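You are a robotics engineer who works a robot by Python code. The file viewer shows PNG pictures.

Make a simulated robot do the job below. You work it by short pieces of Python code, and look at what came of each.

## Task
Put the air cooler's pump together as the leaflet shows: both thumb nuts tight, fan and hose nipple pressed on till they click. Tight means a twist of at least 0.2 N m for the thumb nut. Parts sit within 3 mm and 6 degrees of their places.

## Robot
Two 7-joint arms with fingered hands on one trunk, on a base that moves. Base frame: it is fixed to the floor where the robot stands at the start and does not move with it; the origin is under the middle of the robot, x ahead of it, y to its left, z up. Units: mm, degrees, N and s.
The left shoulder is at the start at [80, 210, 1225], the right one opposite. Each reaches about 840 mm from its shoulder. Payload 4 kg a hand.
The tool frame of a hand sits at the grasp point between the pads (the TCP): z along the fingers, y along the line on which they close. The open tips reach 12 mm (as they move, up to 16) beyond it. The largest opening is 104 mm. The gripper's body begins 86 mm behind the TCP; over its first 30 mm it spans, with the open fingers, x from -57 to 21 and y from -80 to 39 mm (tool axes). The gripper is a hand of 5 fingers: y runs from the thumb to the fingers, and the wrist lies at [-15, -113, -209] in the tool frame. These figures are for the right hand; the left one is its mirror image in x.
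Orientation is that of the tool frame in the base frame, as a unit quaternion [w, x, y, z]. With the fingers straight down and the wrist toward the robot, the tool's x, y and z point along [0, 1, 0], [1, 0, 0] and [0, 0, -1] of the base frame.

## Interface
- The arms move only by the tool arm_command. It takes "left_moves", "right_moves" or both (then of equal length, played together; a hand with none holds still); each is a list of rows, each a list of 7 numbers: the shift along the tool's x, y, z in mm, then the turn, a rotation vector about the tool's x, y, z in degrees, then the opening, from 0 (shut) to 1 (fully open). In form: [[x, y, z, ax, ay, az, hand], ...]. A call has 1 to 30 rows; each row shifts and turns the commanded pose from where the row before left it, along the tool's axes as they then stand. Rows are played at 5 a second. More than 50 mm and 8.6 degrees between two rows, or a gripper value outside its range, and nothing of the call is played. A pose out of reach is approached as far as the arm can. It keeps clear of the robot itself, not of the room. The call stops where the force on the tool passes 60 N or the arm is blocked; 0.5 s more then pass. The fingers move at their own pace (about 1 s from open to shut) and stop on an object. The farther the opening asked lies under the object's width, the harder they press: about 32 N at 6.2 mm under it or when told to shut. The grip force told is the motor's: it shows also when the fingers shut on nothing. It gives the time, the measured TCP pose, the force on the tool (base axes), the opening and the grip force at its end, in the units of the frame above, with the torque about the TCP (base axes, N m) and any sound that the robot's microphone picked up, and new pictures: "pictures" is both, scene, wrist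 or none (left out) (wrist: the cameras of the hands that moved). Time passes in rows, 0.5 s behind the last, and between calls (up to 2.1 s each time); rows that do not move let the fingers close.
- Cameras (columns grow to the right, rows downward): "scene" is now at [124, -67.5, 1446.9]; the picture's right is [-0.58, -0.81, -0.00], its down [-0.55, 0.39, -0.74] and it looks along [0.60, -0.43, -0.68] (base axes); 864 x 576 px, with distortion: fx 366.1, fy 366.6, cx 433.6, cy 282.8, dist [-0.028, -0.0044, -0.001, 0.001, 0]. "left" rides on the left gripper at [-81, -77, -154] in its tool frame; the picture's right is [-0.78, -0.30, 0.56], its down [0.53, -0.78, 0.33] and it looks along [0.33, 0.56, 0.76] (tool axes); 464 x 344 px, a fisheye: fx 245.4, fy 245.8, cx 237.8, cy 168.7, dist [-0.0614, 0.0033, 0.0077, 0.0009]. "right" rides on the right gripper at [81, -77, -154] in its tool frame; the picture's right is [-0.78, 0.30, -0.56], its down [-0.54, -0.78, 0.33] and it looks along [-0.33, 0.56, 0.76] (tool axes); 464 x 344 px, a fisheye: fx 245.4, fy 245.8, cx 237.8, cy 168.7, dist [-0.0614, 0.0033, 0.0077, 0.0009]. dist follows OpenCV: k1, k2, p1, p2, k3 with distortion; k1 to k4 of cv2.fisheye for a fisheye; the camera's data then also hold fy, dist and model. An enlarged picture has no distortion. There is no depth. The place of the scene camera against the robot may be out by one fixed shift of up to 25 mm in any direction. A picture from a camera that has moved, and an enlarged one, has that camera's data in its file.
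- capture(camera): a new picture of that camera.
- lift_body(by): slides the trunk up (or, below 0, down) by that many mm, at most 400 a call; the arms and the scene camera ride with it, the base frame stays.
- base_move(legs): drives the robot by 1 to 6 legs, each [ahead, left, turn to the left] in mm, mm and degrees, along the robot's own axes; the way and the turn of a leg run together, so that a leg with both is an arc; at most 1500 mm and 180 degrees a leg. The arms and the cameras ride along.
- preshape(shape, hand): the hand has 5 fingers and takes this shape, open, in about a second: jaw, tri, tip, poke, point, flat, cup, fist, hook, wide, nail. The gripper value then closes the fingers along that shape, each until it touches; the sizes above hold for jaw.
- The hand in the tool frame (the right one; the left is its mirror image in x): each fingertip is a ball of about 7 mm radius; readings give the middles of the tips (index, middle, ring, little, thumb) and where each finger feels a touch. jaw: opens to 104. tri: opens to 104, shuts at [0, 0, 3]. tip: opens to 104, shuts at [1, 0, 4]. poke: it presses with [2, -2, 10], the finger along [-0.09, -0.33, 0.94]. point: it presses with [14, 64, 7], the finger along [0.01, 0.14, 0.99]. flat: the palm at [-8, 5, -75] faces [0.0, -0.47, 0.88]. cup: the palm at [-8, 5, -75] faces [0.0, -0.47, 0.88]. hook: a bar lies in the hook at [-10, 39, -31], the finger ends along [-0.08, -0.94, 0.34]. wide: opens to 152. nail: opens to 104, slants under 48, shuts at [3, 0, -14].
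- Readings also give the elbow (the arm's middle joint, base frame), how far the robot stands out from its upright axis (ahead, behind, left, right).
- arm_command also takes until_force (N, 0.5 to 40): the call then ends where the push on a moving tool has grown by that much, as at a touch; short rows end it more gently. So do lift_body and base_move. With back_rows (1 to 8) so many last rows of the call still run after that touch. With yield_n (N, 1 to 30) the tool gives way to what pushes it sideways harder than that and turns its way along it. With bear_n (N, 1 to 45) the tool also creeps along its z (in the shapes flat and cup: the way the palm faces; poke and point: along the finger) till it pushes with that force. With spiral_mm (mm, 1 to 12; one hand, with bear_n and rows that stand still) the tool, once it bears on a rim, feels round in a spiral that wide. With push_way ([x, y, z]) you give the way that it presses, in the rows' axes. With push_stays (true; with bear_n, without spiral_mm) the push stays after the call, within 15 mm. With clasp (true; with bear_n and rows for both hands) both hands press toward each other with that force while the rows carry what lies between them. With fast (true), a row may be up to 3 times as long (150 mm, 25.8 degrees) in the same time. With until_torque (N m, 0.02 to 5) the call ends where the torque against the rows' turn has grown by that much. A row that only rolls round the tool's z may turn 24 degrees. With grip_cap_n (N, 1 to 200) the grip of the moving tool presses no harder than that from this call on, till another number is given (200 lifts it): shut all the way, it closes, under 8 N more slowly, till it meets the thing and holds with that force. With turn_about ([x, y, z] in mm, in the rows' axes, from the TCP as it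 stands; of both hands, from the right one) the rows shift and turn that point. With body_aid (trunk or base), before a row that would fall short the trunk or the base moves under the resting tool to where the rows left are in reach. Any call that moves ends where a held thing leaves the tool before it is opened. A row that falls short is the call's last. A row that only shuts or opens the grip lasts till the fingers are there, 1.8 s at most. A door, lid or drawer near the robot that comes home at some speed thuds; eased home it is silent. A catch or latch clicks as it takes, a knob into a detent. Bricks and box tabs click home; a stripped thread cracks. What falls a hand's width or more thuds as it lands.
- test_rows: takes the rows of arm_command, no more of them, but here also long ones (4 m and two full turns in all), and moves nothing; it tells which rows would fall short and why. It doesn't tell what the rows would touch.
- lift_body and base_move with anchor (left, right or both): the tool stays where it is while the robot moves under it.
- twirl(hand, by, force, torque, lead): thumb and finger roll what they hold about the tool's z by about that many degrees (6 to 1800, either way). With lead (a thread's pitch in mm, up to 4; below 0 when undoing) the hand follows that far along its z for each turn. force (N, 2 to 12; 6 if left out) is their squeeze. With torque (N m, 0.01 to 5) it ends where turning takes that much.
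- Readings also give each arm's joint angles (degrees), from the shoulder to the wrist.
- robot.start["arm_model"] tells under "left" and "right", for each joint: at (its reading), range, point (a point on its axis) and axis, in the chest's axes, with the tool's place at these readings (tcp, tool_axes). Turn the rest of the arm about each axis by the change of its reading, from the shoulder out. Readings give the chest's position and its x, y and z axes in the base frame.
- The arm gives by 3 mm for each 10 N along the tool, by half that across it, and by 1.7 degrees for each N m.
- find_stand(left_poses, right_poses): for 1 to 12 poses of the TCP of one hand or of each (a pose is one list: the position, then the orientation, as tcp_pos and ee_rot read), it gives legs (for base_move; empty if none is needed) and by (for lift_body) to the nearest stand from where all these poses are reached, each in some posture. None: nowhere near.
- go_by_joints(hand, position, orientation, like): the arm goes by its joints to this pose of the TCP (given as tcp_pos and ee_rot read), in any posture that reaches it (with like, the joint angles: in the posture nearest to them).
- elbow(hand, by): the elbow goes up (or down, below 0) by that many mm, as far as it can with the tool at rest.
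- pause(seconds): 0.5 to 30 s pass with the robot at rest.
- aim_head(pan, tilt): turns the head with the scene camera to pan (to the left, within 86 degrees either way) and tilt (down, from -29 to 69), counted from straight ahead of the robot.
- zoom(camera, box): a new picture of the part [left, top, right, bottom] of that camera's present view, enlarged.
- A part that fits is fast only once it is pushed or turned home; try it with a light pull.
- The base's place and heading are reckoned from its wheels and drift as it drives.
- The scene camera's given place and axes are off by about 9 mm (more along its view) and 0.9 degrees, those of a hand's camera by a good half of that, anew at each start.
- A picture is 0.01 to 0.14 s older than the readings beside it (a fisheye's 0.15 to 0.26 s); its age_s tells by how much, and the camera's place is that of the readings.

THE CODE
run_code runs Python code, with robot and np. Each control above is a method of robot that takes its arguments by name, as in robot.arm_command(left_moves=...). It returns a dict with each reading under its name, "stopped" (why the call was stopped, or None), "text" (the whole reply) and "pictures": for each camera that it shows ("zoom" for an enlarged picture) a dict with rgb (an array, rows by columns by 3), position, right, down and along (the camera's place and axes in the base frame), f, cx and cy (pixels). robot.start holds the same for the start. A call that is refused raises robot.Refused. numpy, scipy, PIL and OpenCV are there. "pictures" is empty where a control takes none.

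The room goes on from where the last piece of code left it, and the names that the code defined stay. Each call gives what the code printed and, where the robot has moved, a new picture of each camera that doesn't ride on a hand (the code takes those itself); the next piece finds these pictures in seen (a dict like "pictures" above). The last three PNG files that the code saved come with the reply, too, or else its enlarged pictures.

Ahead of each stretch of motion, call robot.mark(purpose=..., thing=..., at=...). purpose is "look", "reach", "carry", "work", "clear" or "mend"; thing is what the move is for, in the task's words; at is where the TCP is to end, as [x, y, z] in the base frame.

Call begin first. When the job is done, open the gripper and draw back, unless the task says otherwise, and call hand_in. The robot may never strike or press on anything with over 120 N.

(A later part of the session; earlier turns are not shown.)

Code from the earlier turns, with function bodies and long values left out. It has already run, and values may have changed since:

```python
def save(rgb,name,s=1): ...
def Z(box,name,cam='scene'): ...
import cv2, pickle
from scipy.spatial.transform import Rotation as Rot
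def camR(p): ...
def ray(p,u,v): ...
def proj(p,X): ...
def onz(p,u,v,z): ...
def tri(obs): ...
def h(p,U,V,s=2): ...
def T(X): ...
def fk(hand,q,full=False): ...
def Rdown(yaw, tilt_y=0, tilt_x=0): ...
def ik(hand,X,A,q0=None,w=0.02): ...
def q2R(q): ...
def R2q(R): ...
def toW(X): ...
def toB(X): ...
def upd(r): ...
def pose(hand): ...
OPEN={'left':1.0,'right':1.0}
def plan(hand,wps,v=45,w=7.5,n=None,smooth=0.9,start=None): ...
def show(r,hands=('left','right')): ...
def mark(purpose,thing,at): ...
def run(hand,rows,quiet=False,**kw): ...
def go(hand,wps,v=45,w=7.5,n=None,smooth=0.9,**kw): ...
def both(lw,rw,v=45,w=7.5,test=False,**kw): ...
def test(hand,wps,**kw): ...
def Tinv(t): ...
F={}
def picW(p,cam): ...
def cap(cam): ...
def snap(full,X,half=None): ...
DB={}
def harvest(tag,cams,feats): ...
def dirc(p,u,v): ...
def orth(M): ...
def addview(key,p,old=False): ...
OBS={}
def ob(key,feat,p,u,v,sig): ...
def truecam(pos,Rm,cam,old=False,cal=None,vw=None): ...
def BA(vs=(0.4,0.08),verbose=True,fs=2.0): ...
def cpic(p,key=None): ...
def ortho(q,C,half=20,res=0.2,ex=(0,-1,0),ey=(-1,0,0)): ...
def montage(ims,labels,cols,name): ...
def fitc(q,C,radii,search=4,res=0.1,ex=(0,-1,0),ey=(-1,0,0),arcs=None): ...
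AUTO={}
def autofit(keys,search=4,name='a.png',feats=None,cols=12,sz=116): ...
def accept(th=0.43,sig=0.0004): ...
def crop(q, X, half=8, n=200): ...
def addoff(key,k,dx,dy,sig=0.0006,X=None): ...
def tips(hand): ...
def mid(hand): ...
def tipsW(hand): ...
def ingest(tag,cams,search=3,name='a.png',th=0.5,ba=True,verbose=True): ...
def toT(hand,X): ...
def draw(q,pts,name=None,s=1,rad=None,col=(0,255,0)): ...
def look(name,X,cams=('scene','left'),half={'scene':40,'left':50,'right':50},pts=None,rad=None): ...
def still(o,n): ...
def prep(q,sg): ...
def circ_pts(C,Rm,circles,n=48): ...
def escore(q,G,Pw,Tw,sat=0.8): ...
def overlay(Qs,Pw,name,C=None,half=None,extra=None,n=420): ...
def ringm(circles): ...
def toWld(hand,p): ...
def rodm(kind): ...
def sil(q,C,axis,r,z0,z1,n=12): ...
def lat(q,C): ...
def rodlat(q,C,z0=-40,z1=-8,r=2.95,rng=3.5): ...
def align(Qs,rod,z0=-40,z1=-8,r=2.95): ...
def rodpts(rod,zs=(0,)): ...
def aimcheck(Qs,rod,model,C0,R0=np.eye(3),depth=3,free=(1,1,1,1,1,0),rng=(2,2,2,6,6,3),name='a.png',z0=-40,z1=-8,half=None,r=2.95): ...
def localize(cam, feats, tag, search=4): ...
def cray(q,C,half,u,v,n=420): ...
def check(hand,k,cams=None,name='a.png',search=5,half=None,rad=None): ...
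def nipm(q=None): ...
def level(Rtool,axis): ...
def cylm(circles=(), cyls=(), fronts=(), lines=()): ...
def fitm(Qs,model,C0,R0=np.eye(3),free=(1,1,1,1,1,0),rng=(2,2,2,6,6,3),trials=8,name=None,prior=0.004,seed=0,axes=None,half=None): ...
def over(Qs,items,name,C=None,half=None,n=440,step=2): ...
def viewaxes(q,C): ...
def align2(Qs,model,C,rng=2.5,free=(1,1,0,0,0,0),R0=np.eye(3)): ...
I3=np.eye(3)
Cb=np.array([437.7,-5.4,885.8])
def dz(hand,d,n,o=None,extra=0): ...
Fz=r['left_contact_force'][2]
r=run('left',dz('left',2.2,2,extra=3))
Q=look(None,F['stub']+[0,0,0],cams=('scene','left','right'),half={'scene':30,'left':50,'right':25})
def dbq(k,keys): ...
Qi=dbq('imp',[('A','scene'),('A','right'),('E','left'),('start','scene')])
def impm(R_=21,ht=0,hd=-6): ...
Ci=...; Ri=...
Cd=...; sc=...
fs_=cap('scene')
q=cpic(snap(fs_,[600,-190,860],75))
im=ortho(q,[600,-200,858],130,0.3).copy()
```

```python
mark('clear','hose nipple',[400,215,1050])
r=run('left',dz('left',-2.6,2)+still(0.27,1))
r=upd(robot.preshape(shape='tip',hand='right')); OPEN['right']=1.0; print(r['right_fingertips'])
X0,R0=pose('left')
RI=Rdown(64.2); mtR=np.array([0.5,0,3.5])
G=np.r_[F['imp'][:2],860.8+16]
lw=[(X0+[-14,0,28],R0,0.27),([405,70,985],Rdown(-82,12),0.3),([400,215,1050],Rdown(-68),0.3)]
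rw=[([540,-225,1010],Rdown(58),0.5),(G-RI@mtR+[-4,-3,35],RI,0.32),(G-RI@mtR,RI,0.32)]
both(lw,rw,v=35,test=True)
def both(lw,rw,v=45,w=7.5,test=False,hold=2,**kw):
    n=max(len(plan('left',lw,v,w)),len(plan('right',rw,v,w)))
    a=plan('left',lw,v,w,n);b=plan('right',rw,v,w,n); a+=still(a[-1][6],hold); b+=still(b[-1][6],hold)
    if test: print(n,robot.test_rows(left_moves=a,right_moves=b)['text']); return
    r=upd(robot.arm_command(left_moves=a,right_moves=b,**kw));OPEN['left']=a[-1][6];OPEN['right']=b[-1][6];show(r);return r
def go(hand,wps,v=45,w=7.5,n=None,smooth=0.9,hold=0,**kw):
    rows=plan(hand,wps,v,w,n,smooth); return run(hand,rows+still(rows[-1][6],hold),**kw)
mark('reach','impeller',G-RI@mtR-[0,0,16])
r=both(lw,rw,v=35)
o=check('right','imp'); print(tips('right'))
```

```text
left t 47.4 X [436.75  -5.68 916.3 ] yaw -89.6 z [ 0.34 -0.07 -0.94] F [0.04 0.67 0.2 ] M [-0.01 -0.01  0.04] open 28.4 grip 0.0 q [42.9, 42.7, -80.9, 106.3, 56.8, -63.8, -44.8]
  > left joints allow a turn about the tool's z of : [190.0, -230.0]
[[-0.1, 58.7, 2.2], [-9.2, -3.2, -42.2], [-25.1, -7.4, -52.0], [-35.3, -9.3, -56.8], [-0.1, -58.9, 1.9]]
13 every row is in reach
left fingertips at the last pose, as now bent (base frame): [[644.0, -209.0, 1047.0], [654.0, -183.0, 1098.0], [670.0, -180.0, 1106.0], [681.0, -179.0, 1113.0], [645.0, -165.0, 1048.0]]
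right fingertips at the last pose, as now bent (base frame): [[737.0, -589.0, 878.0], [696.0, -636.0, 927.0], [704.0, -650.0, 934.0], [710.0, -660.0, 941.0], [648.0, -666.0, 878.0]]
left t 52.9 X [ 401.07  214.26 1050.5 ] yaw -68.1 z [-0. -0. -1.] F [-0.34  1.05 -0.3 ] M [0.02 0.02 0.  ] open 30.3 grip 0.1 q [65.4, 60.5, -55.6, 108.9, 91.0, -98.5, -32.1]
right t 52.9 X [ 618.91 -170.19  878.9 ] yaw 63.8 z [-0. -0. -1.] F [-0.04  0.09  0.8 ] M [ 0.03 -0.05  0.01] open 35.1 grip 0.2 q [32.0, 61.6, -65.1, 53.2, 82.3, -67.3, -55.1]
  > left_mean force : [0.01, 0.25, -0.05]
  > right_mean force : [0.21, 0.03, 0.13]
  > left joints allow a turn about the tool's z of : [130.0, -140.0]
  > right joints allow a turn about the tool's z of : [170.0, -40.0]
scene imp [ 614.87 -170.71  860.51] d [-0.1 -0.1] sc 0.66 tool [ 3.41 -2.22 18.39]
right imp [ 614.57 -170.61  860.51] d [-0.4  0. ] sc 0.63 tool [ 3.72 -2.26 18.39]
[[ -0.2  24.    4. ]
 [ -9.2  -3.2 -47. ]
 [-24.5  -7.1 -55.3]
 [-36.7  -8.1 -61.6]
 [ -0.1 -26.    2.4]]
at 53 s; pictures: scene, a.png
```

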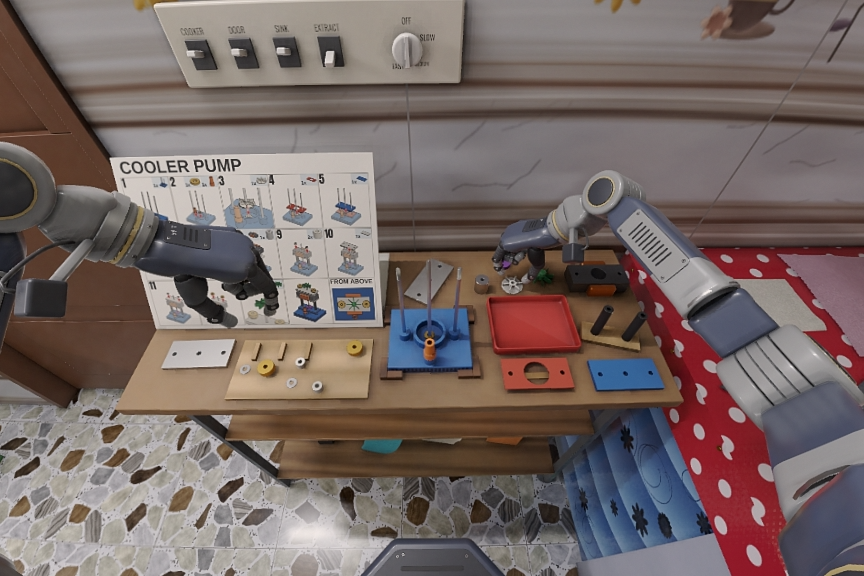

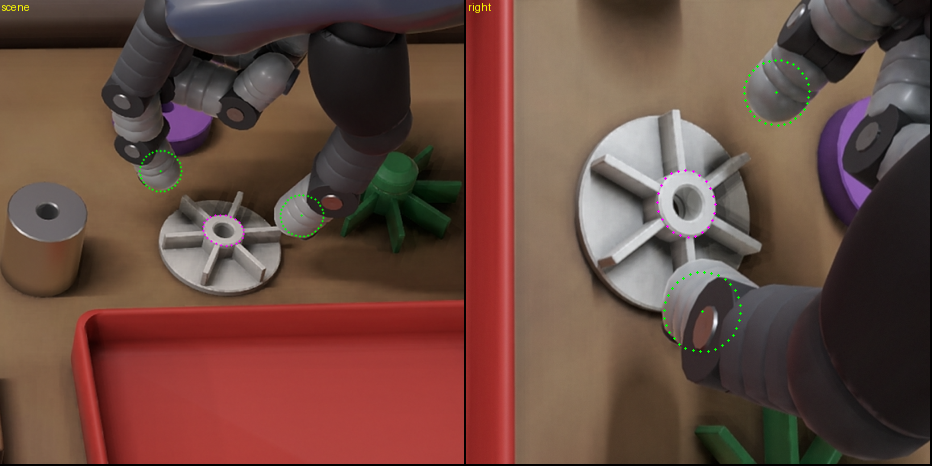

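```python
harvest('G',['right'],['imp','rotor','plBn','plBc','plBf','gasL','slinger','nutR'])
harvest('G',['left'],['rotor','gasL','gasR','covL','nutR','spB','spA','wB','plBn','plBf','imp'])
for c in('left','right'): addview(('G',c),DB[('G',c)]['full'])
autofit([('G','left'),('G','right')],4,'b.png')
print({k[1][0]+k[2]:(round(v[1],2),v[2][:2].round(1).tolist()) for k,v in AUTO.items()}); accept(0.5)
X0,R0=pose('right')
mark('reach','impeller',X0+R0@[3.3,-1.5,15])
r=go('right',[(X0+R0@[3.3,-1.5,4],R0,0.32),(X0+R0@[3.3,-1.5,14.8],R0,0.32)],v=5,smooth=0.4,hold=1,until_force=2)
Q=look('a.png',F['imp'],cams=('scene','right'),half={'scene':25,'right':45},pts=tipsW('right')[[0,4]],rad=7)
```

```text
{'lrotor': (0.31, [2.7, -3.0]), 'lgasL': (0.7, [0.8, -2.4]), 'lgasR': (0.69, [1.1, -3.4]), 'lcovL': (0.7, [1.0, -3.6]), 'lnutR': (0.57, [1.2, -1.6]), 'lspB': (0.68, [0.7, -1.3]), 'lspA': (0.71, [0.7, -1.0]), 'lwB': (0.64, [0.6, -1.1]), 'lplBn': (0.69, [1.3, -1.9]), 'lplBf': (0.2, [-3.7, -1.1]), 'limp': (0.57, [2.0, -3.3]), 'rimp': (0.64, [-0.3, 0.1]), 'rrotor': (0.62, [0.2, 0.2]), 'rplBn': (0.71, [-0.2, -0.4]), 'rplBc': (0.71, [-0.3, -0.2]), 'rplBf': (0.71, [-0.5, -0.6]), 'rslinger': (0.21, [-0.6, -0.1])}
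right t 54.3 X [ 614.41 -171.12  864.6 ] yaw 63.8 z [-0. -0. -1.] F [-0.04  0.85 -0.4 ] M [ 0.04 -0.02 -0.03] open 35.1 grip 0.0 q [32.2, 59.9, -65.2, 52.8, 81.7, -66.2, -56.2]
  > right joints allow a turn about the tool's z of : [170.0, -40.0]
at 54 s; pictures: scene, b.png, a.png
```

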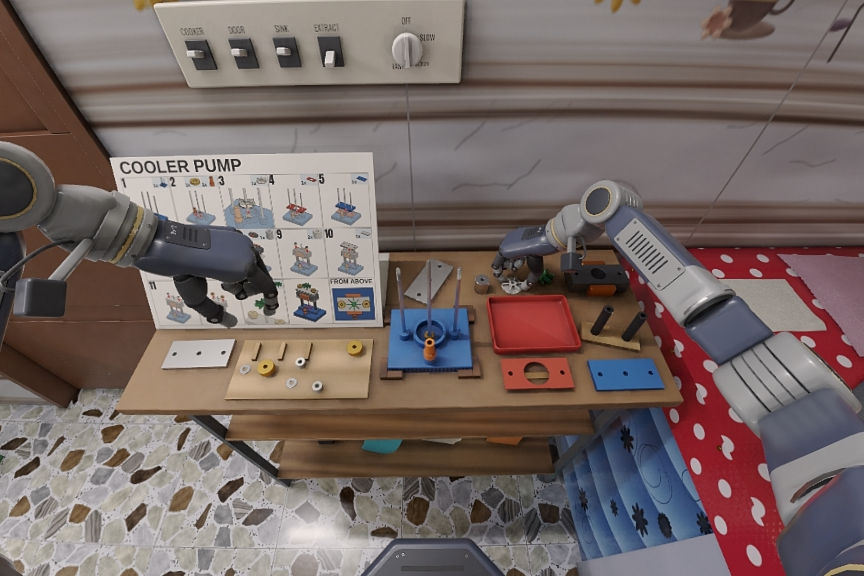

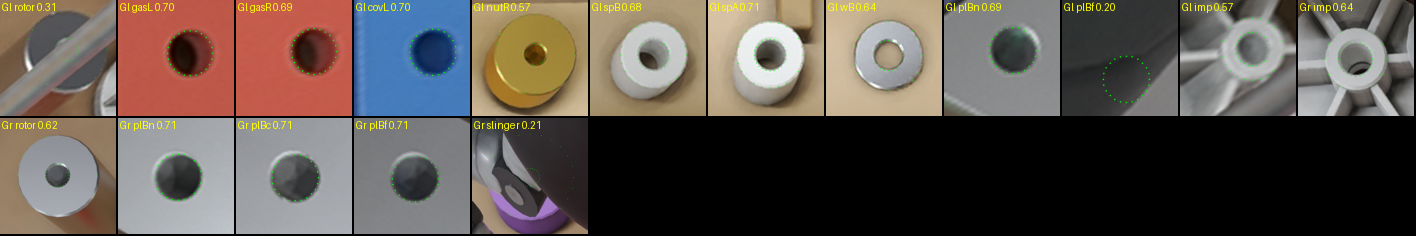

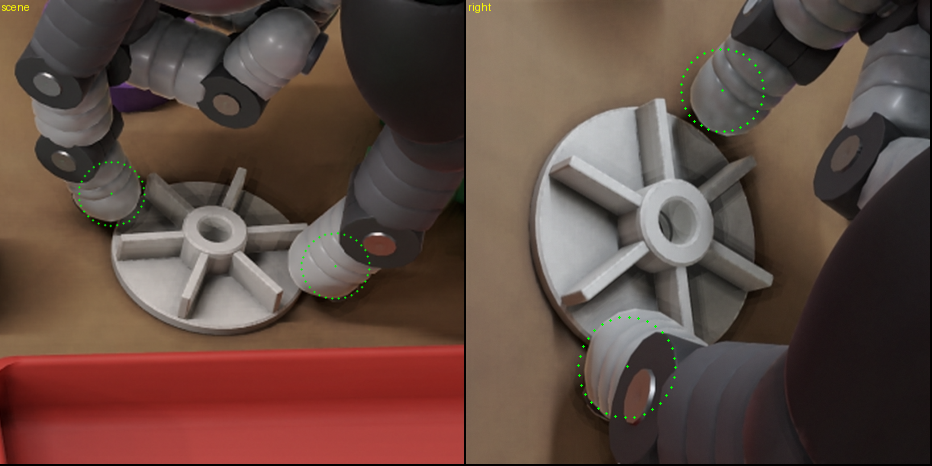

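```python
r=run('right',dz('right',-0.8,1)+still(0,1),grip_cap_n=10)
print(tips('right')[[0,4]])
mark('carry','impeller',F['rodC']+[0,0,-25])
r=run('right',dz('right',24,3,extra=1))
Q=look(None,F['imp']+[0,0,24],cams=('scene','right'),half={'scene':25,'right':45})
def impM():
    ls=[]
    for i in range(6):
        a=np.radians(60*i); e=np.array([np.cos(a),np.sin(a),0]); n=np.array([-e[1],e[0],0])
        for sg in(-1,1): ls.append((e*7.5+sg*n*0.9+[0,0,-0.8],e*20+sg*n*0.9+[0,0,-0.8]))
    return cylm(circles=[(3.8,0),(7,0),(21,-7.9)],lines=ls)
C,Rm,sc=fitm(Q,impM(),F['imp']+[0,0,24],Ri,free=(1,1,1,1,1,1),rng=(2.5,2.5,2.5,6,6,6),name='a.png'); print(C,Rm[:,2].round(3),sc,toT('right',C))
```

```text
right t 55.8 X [ 613.27 -170.73  865.7 ] yaw 63.8 z [ 0. -0. -1.] F [0.7  1.17 2.3 ] M [ 0.02 -0.01  0.03] open 12.5 grip 1.9 q [32.4, 59.9, -65.2, 53.1, 81.7, -66.3, -56.2]
  > right_touch : [[0.2, 13.3, 13.3], None, None, None, [-0.5, -18.7, 6.0]]
  > right joints allow a turn about the tool's z of : [170.0, -40.0]
[[  1.   11.4   5.2]
 [  0.3 -22.    3.3]]
right t 57.1 X [ 612.64 -170.02  889.  ] yaw 63.8 z [-0. -0. -1.] F [ 0.67  0.72 -0.1 ] M [-0.    0.01 -0.01] open 0.3 grip 1.9 q [32.9, 61.5, -64.5, 55.5, 81.4, -68.5, -53.5]
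  > right joints allow a turn about the tool's z of : [170.0, -40.0]
[ 613.28 -168.23  881.94] [0.12 0.05 0.99] [0.15, 0.17] [0.22 1.9  7.05]
at 57 s; pictures: scene, a.png
```

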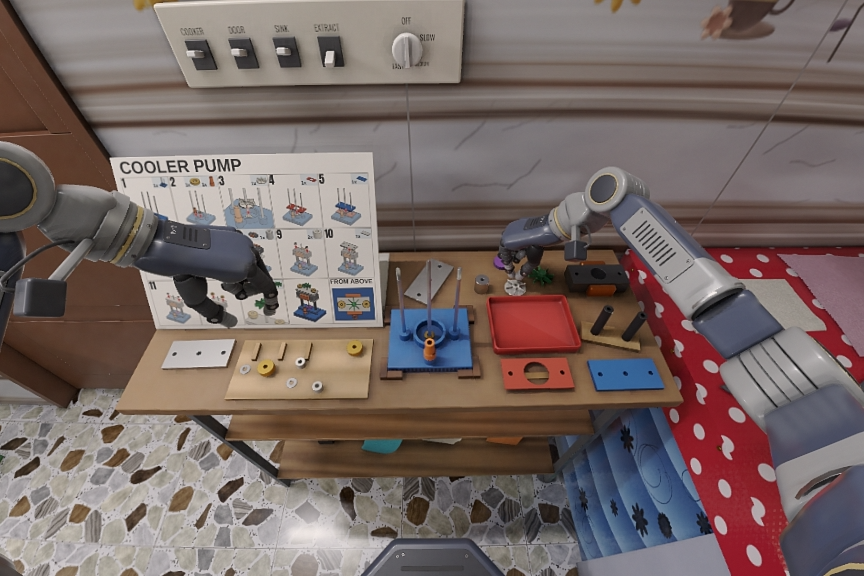

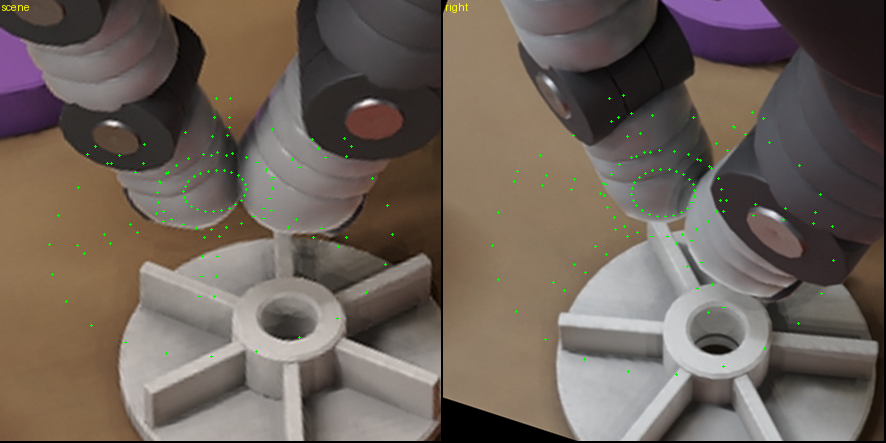

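```python
for k in [k for k in OBS if k[2]=='imp']: OBS[k[:2]+('imp0',)]=OBS.pop(k)
F['imp0']=F['imp'].copy()
Q=look(None,F['imp']+[-5,-4,0],cams=('scene','right','left'),half={'scene':25,'right':45,'left':18})
C,Rm,sc=fitm({k:Q[k] for k in('scene','right')},impM(),F['imp']+[-4,-4,0],Ri,free=(1,1,0,0,0,1),rng=(6,6,1,1,1,25),name='a.png',trials=15); print(C,np.degrees(np.arctan2(Rm[1,0],Rm[0,0])),sc)
F['imp']=C; Ri=Rm
# tray's back rim
qa=cpic(snap(cap('scene'),[575,-190,868],50)); qb=cpic(snap(cap('right'),[575,-170,868],70))
Qt={'scene':qa,'right':qb}
over(Qt,[(cylm(lines=[((0,-60,0),(0,60,0))]),np.array([574,-180,868.]),I3)],'b.png',half=55,n=600)
print(tips('right'))
```

```text
[ 608.87 -176.4   860.51] 43.69551263446525 [0.7, 0.37]
[[  1.5   3.8   4.6]
 [ -9.2  -3.2 -47. ]
 [-24.5  -7.1 -55.3]
 [-36.1  -7.8 -62.3]
 [ -0.3  -9.1   3.4]]
at 57 s; pictures: a.png, b.png
```

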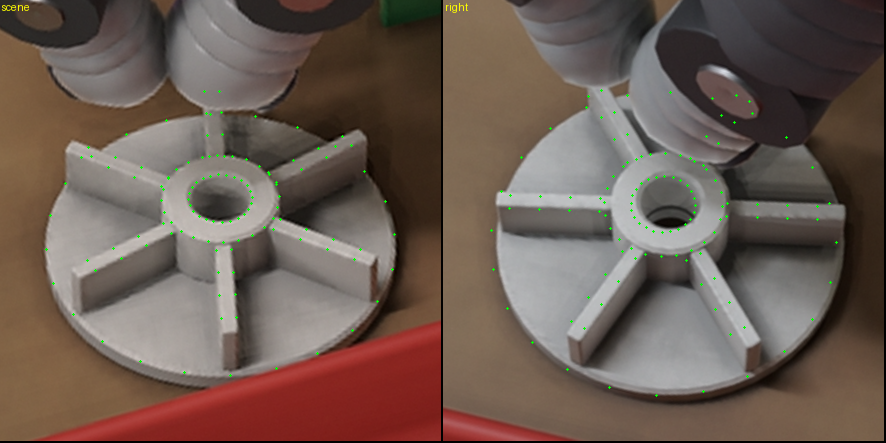

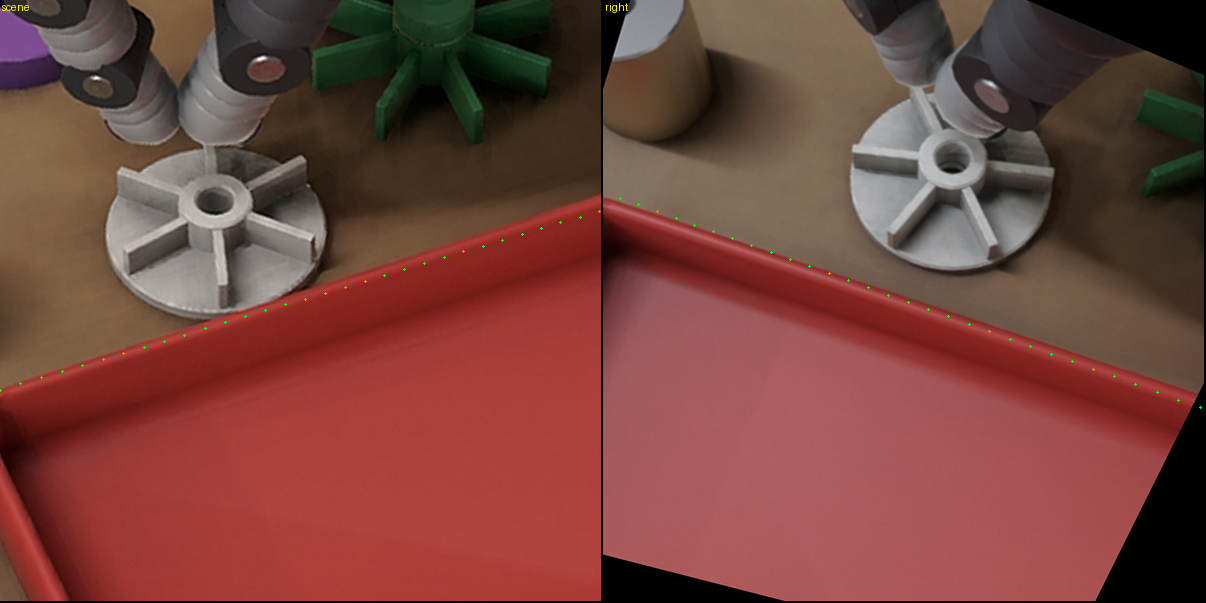

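```python
mark('mend','impeller',np.r_[F['imp'][:2],844])
r=upd(robot.preshape(shape='nail',hand='right')); OPEN['right']=1.0
RI=Rdown(72); mn=np.array([2.3,-0.6,-14.5])
X0,R0=pose('right')
G=np.r_[F['imp'][:2],850.6+7.5+16]
rows=plan('right',[(np.r_[(G-RI@mn)[:2],X0[2]],RI,0.44)],n=3); rows+=still(0.44,2)
r=run('right',rows,grip_cap_n=200)
print(tips('right'))
```

```text
right t 59.8 X [ 612.63 -176.65  889.  ] yaw 72.4 z [-0.  0. -1.] F [ 0.88 -1.04 -0.4 ] M [-0.03 -0.    0.02] open 42.4 grip 0.1 q [30.9, 63.8, -63.8, 49.0, 87.0, -73.1, -65.3]
  > left_mean force : [0.16, -0.14, -0.08]
  > right_mean force : [-0.14, -0.17, 0.06]
  > right joints allow a turn about the tool's z of : [180.0, -30.0]
[[  0.9  28.  -14.5]
 [ -9.2  -3.2 -47. ]
 [-24.5  -7.1 -55.3]
 [-36.1  -7.8 -62.3]
 [  1.2 -29.2 -13.5]]
at 60 s; pictures: scene
```

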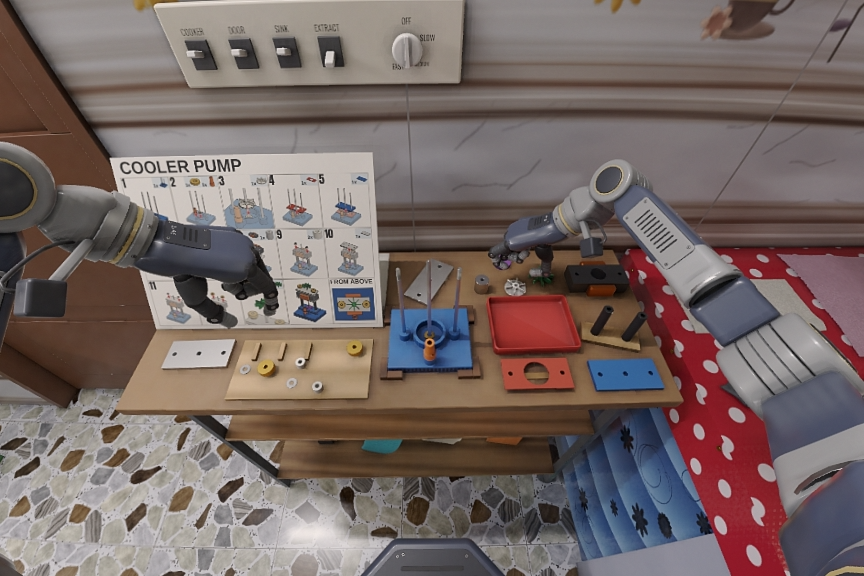

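```python
mn=np.array([1.5,-0.6,-14.2])
G=np.r_[F['imp'][:2],850.6+7.5+13]
r=go('right',[(G-RI@mn,RI,0.45)],v=14,hold=2)
o=check('right','imp',cams=('scene','right','left'),half={'scene':35,'right':70,'left':28}); print(tips('right')[[0,4]])
```

```text
right t 61.1 X [ 608.23 -176.78  856.5 ] yaw 71.9 z [ 0. -0. -1.] F [ 0.51  0.33 -0.9 ] M [-0.02  0.01  0.01] open 47.5 grip 0.0 q [30.5, 60.6, -64.1, 47.5, 85.5, -70.4, -67.7]
  > left_mean force : [-0.29, 0.18, -0.04]
  > right_mean force : [-0.23, -0.08, -0.14]
  > right joints allow a turn about the tool's z of : [180.0, -30.0]
scene imp [ 608.87 -176.2   860.51] d [0.  0.2] sc 0.59 tool [-0.43  0.74 -4.01]
right imp [ 610.47 -176.8   860.51] d [ 1.6 -0.4] sc 0.61 tool [-2.13  0.67 -4.01]
left imp [ 610.87 -178.1   860.51] d [ 2.  -1.7] sc 0.21 tool [-2.92 -0.44 -4.01]
[[  0.5  29.9 -13.7]
 [  0.8 -31.1 -14. ]]
at 61 s; pictures: scene, a.png
```

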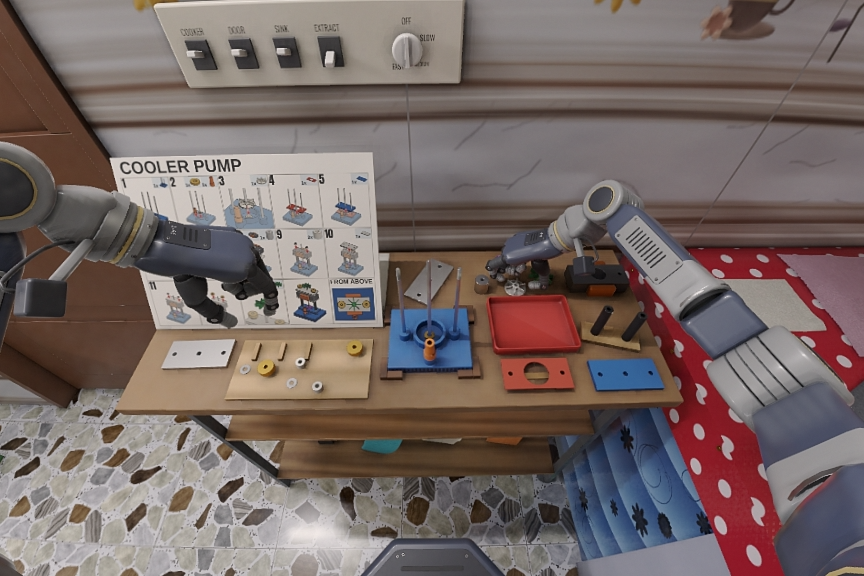

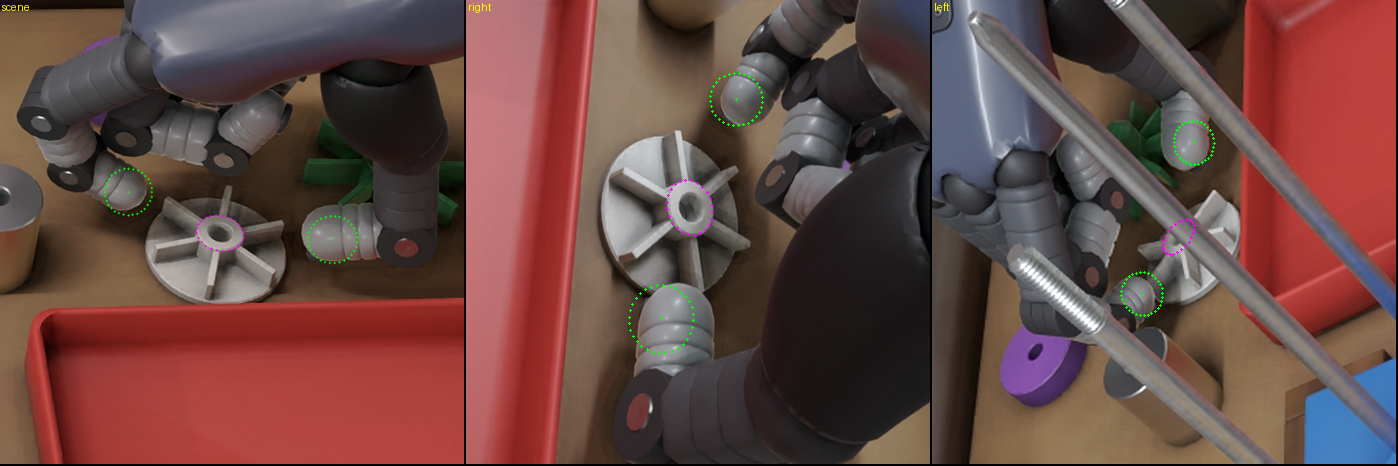

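```python
r=run('right',[[-1.0,1.0,5,0,0,0,.45],[0,0,4,0,0,0,.45]]+still(.45,4),bear_n=3)
print(r.get('right_touch'))
if r.get('right_touch') and not r['stopped']:
    r=run('right',still(0,3),bear_n=3,grip_cap_n=6); print(tips('right')[[0,4]])
    Q=look('a.png',F['imp'],cams=('scene','right'),half={'scene':25,'right':45})
```

```text
right t 62.6 X [ 610.18 -175.74  844.1 ] yaw 71.9 z [ 0. -0. -1.] F [-0.25  0.33  2.6 ] M [ 0.01  0.03 -0.02] open 46.0 grip 0.0 q [29.2, 59.9, -63.6, 44.9, 85.4, -69.3, -69.6]
  > left_mean force : [0.14, -0.02, -0.08]
  > right_mean force : [0.01, -0.23, 1.45]
  > right_touch : [[5.0, 27.4, -6.2], None, None, None, [-3.0, -26.4, -6.5]]
  > right joints allow a turn about the tool's z of : [180.0, -30.0]
[[5.0, 27.4, -6.2], None, None, None, [-3.0, -26.4, -6.5]]
right t 63.7 X [ 609.89 -175.32  842.3 ] yaw 71.9 z [ 0.  0. -1.] F [ 0.47 -0.34  2.8 ] M [ 0.01 -0.01  0.  ] open 36.4 grip 4.9 q [29.3, 59.8, -63.6, 44.9, 85.4, -69.2, -69.7]
  > left_mean force : [-0.19, 0.14, -0.03]
  > right_mean force : [0.57, 0.44, 2.87]
  > right_touch : [[1.1, 20.0, -10.6], None, None, None, [4.1, -20.9, -9.1]]
  > right joints allow a turn about the tool's z of : [180.0, -30.0]
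[[  2.2  24.8 -14.8]
 [  1.6 -27.5 -14.5]]
at 64 s; pictures: scene, a.png
```

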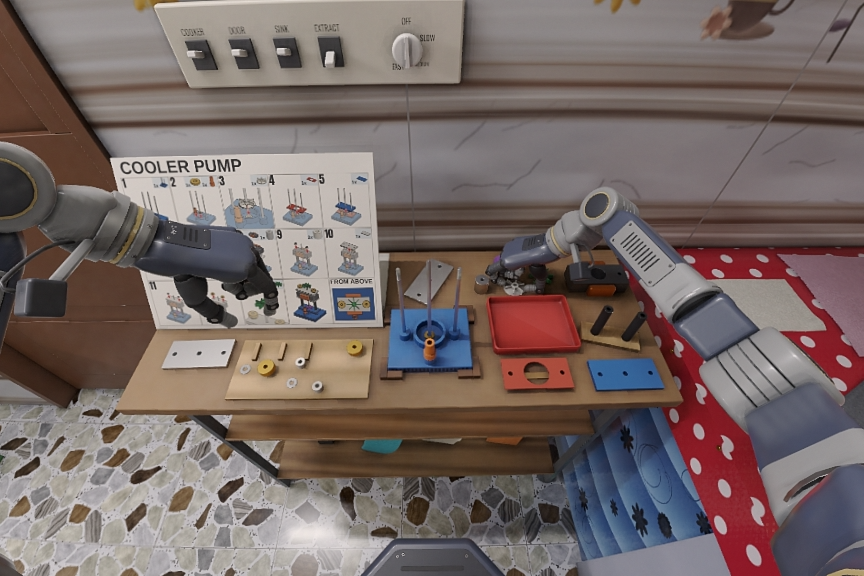

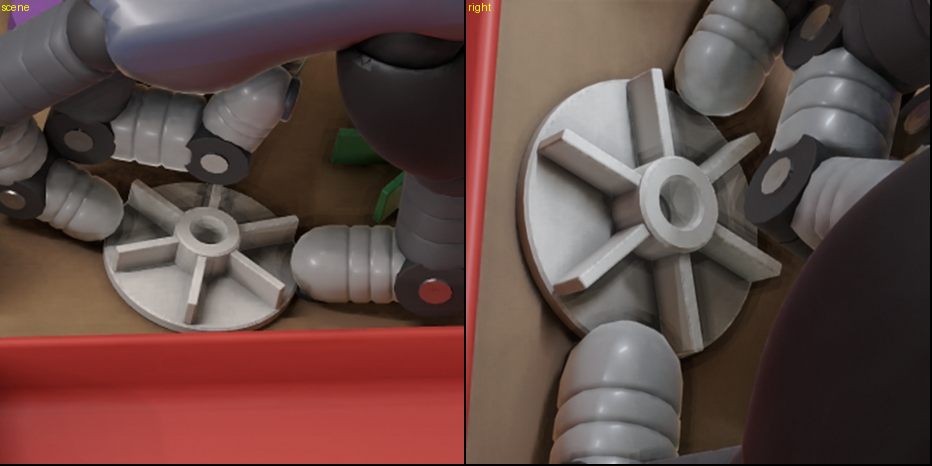

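```python
mark('carry','impeller',F['rodC']+[0,0,-25])
r=run('right',dz('right',32,4,extra=1))
Q=look(None,toWld('right',[0,0,-14]),cams=('scene','right'),half={'scene':25,'right':45})
C,Rm,sc=fitm(Q,impM(),toWld('right',[1,-0.5,-18]),Ri,free=(1,1,1,1,1,1),rng=(2.5,2.5,2.5,8,8,8),name='a.png',trials=12); print(C,Rm[:,2].round(3),sc,toT('right',C))
```

```text
right t 65.2 X [ 610.91 -176.95  873.  ] yaw 71.9 z [-0. -0. -1.] F [ 0.35 -0.07 -0.5 ] M [-0.01  0.02 -0.01] open 34.1 grip 2.9 q [30.6, 61.7, -62.9, 48.7, 84.8, -72.1, -66.1]
  > right_touch : [[1.0, 20.1, -6.3], None, None, None, [6.9, -20.9, -7.3]]
  > right joints allow a turn about the tool's z of : [180.0, -30.0]
[ 609.56 -175.54  886.73] [0.01 0.02 1.  ] [0.39, 0.67] [  1.74   0.88 -13.73]
at 65 s; pictures: scene, a.png
```

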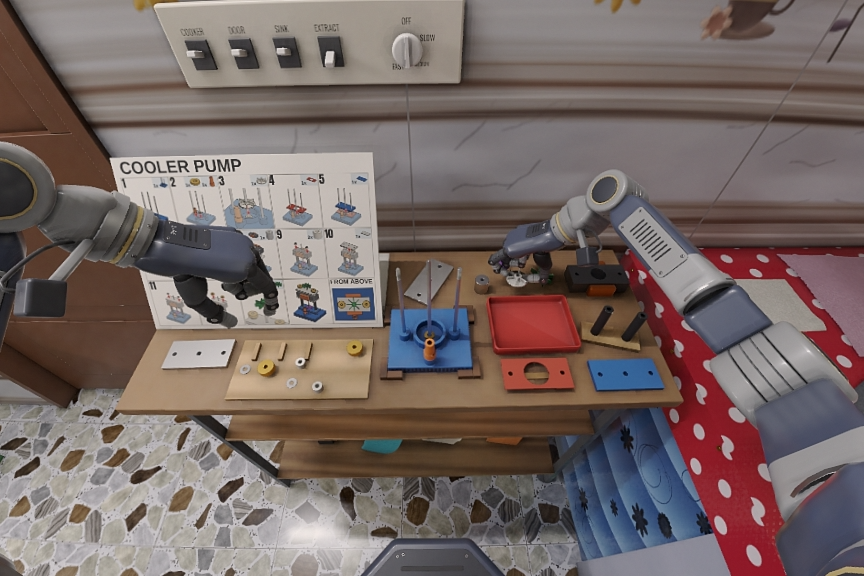

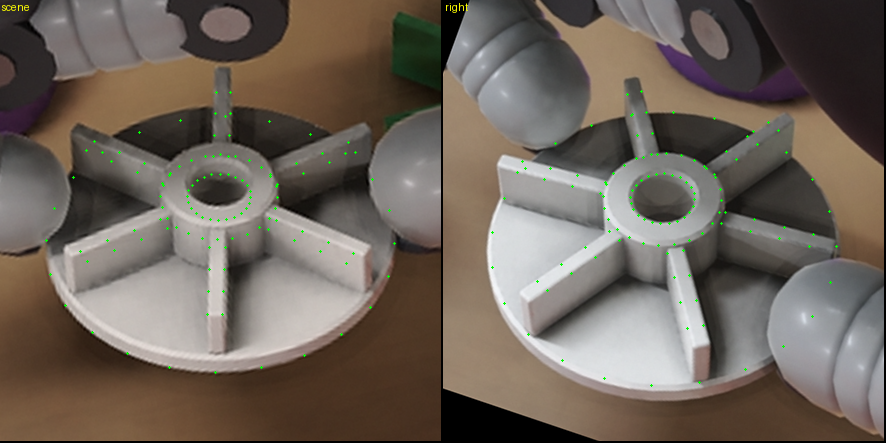

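```python
hp=np.array([1.7,0.6,-15]); RI2=Rdown(66); X0,R0=pose('right'); hR=R0.T@Rm
tgt=F['rodC']+[0,0,16]-RI2@hp
r=go('right',[(X0+[-3,0,50],R0,0),([575,-135,1070],Rdown(70),0),(tgt+[8,-10,12],RI2,0),(tgt,RI2,0)],v=32,smooth=0.9,hold=2)
def rodM(rod):
    if rod=='rodC': return cylm(circles=[(1.5,0)],cyls=[(2.95,-45,-6)])
    return cylm(circles=[(2,0)],cyls=[(2.95,-45,-2)])
def alignrods(Qs,main='rodC',z0=-45,z1=-8):
    # lateral alignment on the main rod, vertical alignment on any visible rod tips
    out={}
    for c,q in Qs.items():
        d,sc=rodlat(q,F[main],z0,z1); q2=dict(q); q2['position']=q['position']-d*lat(q,F[main]); out[c]=q2; print('  rod in',c,round(d,2),round(sc,2),end=';')
    print(); return out
def aim(Qs,rod,model,C0,R0=I3,depth=3,free=(1,1,1,1,1,0),rng=(2,2,2,6,6,3),name='a.png',z0=-40,z1=-8,half=None,trials=8):
    Qa=alignrods(Qs,rod,z0,z1)
    C,Rm,sc=fitm(Qa,model,C0,R0,free,rng,trials=trials)
    A=[];b=[]
    for c,q in Qa.items():
        Ci,_,si=fitm({c:q},model,C,Rm,free=(1,1,0,0,0,0),rng=(1.2,1.2,1,1,1,1),trials=3,axes=viewaxes(q,C))
        s=lat(q,F[rod]); A.append(s[:2]*si[0]); b.append((Ci-depth*Rm[:,2]-F[rod])@s*si[0]); print('  ',c,'shift',((Ci-C)@viewaxes(q,C))[:2],'lat %.2f'%(b[-1]/si[0]),si,end=';')
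    print(); B=C-depth*Rm[:,2]
    d2=np.linalg.lstsq(np.array(A),np.array(b),rcond=None)[0] if len(A)>1 else None
    print('mouth - tip',B-F[rod],'by laterals',d2,'axis',Rm[:,2].round(3),sc)
    over(Qa,[(model,C,Rm),(rodM(rod),F[rod],I3)],name,C=(C+F[rod])/2,half=half)
    return C,Rm,B-F[rod],d2
Q=look(None,F['rodC']+[0,0,0],cams=('scene','left','right'),half={'scene':35,'left':32,'right':50})
C,Rm,d,d2=aim(Q,'rodC',impM(),toWld('right',hp),pose('right')[1]@hR,depth=10,free=(1,1,1,1,1,1),z0=-45,z1=-18,half=30)
```

```text
right t 69.0 X [ 487.07   -5.73 1060.3 ] yaw 66.1 z [-0.  0. -1.] F [ 0.26 -0.11 -0.2 ] M [ 0.   -0.01  0.02] open 34.1 grip 2.7 q [25.9, 74.8, -64.4, 92.5, 78.1, -78.4, -5.8]
  > left_mean force : [0.01, 0.03, -0.13]
  > right_mean force : [-0.24, 0.03, -0.24]
  > right_touch : [[0.1, 19.1, -7.2], None, None, None, [6.4, -21.5, -8.0]]
  > right joints allow a turn about the tool's z of : [190.0, -110.0]
  rod in scene -0.05 0.65;  rod in left -0.5 0.68;  rod in right 1.05 0.64;
   scene shift [-0.03 -0.1 ] lat -0.96 [0.65];   left shift [0.04 0.01] lat 0.32 [0.56];   right shift [-0.04  0.56] lat -1.24 [0.63];
mouth - tip [-0.98  0.92  7.37] by laterals [-1.04  0.94] axis [0.01 0.03 1.  ] [0.63, 0.56, 0.38]
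at 69 s; pictures: scene, a.png
```

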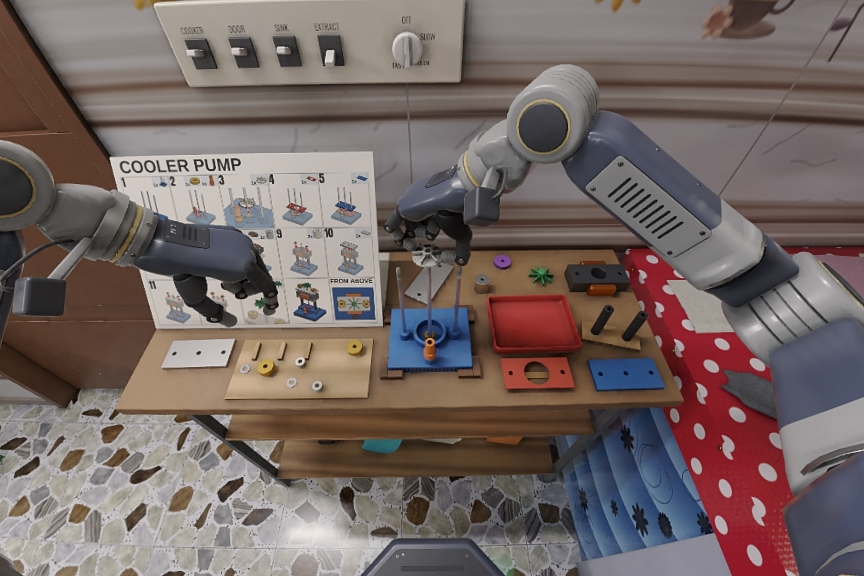

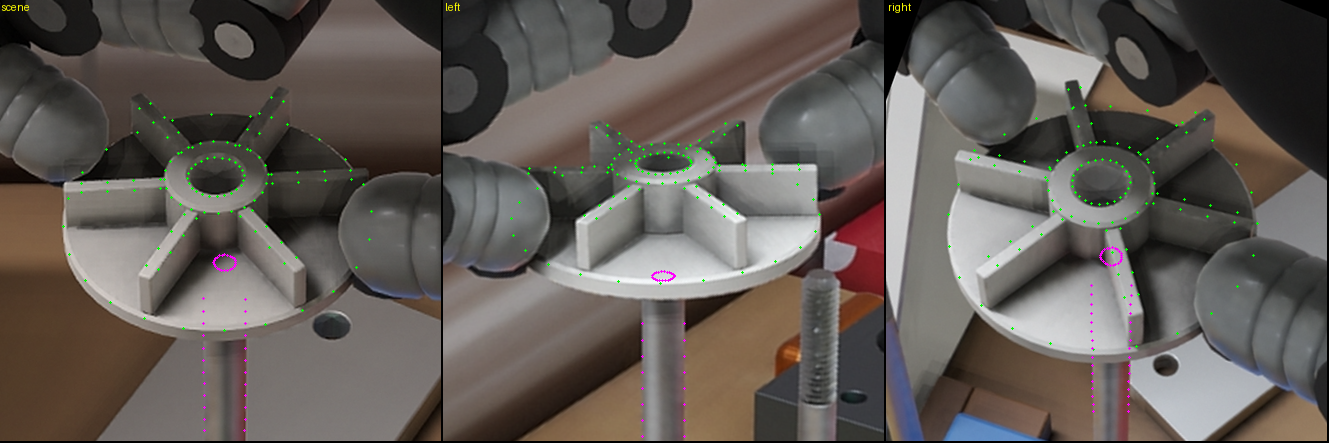

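```python
X0,R0=pose('right'); c=np.r_[-d2,0]
r=go('right',[(X0+c+[0,0,-2],R0,0),(X0+c+[0,0,-30],R0,0)],v=4.5,smooth=0.3,until_force=2.5)
Q=look('a.png',F['rodC']+[0,0,-12],cams=('scene','left','right'),half={'scene':35,'left':32,'right':50})
```

```text
right t 71.7 X [ 486.84   -5.71 1030.9 ] yaw 66.1 z [ 0.  0. -1.] F [ 1.29 -1.51 -0.9 ] M [-0.03 -0.01  0.01] open 34.2 grip 3.0 q [26.8, 70.9, -66.8, 93.2, 75.1, -76.1, -7.1]
  > right_touch : [[-1.8, 20.1, -6.5], None, None, None, [5.7, -21.2, -7.8]]
  > right joints allow a turn about the tool's z of : [190.0, -140.0]
at 72 s; pictures: scene, a.png
```

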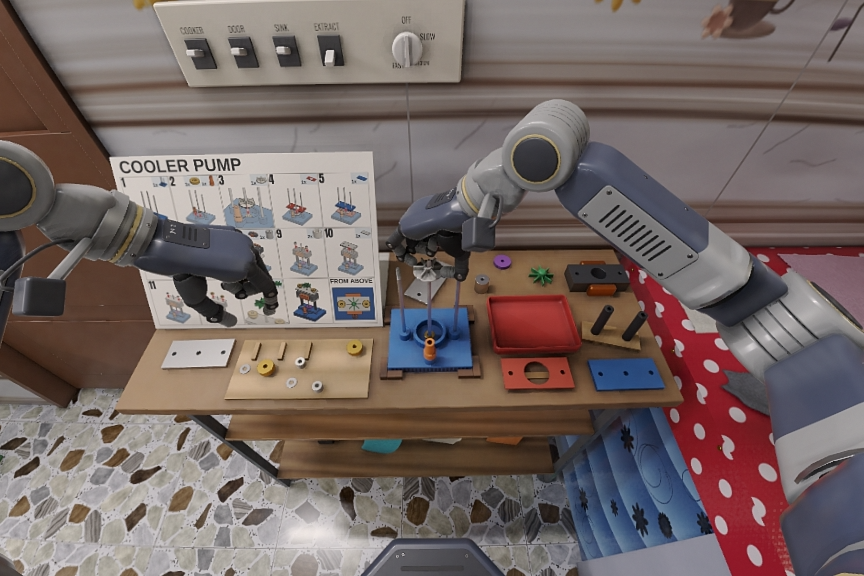

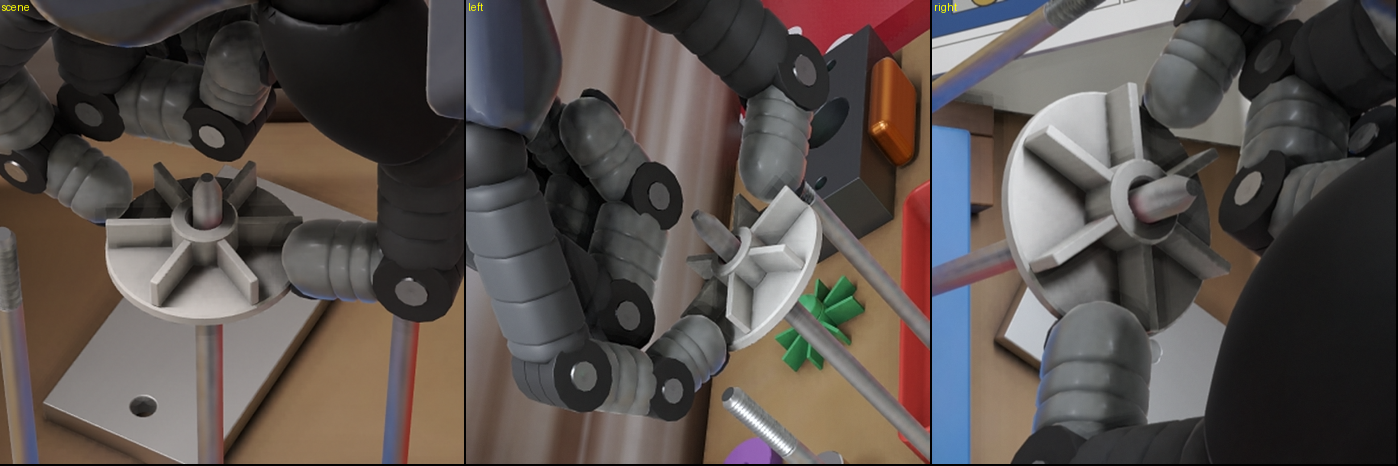

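```python
mark('clear','impeller',pose('right')[0]+[0,0,35])
r=run('right',still(0.45,2))
Q=look(None,[485,-5,882],cams=('scene','left','right'),half={'scene':35,'left':30,'right':35})
best=max((fitm({'scene':Q['scene'],'left':Q['left']},impM(),[485,-4.8,883.4],Rot.from_euler('z',a,degrees=True).as_matrix(),free=(1,1,1,1,1,1),rng=(1,1,2,2,2,15),trials=4) for a in(15,45)),key=lambda t:sum(t[2]))
print(best[0],best[1][:,2].round(3),best[2]); over(Q,[(impM(),best[0],best[1])],'a.png',half=34,step=4)
def platem(L=57,W=26,holes=(-43,0,43),big=None,t=None,hr=4):
    cs=[(hr,(0,y,0)) for y in holes]+([(big,(0,0,0))] if big else [])
    ls=[((W,-L,0),(W,L,0)),((-W,-L,0),(-W,L,0)),((-W,L,0),(W,L,0)),((-W,-L,0),(W,-L,0))]
    if t: ls+=[((-W,-L,-t),(-W,L,-t))]
    return cylm(circles=cs,lines=ls)
q=cpic(snap(cap('scene'),[420,-260,860],110)); 
im=ortho(q,[430,-260,863.2],150,0.25)[280:900].copy()
for t in range(-140,141,20):
    p=int((t+150)/0.25); cv2.putText(im,str(-260-t),(p-14,12),0,0.35,(255,255,0)); im[14:20,p]=255
    if 0<p-280<620: cv2.putText(im,str(430-t),(2,p-280+4),0,0.35,(255,255,0)); im[p-280,28:34]=255
save(im,'b.png')
ims=[DB[k]['z']['gasR']['rgb'] for k in(('start','right'),('A','right'),('G','left'))]+[cv2.resize(DB[('start','scene')]['z']['gasR']['rgb'],(696,464))]
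montage(ims,['']*4,2,'c.png')
```

```text
right t 73.0 X [ 486.5    -5.42 1031.1 ] yaw 66.1 z [ 0.  0. -1.] F [-0.13 -0.71  0.8 ] M [ 0.   -0.01  0.03] open 47.3 grip 0.1 q [26.8, 70.9, -66.8, 93.2, 75.1, -76.1, -7.1]
  > left_mean force : [0.29, -0.29, 0.09]
  > right_mean force : [0.04, -0.3, -0.21]
  > right joints allow a turn about the tool's z of : [190.0, -140.0]
  > heard : thud
[485.15  -4.31 883.82] [ 0.01 -0.01  1.  ] [0.64, 0.62]
at 73 s; pictures: scene, a.png, b.png, c.png
```

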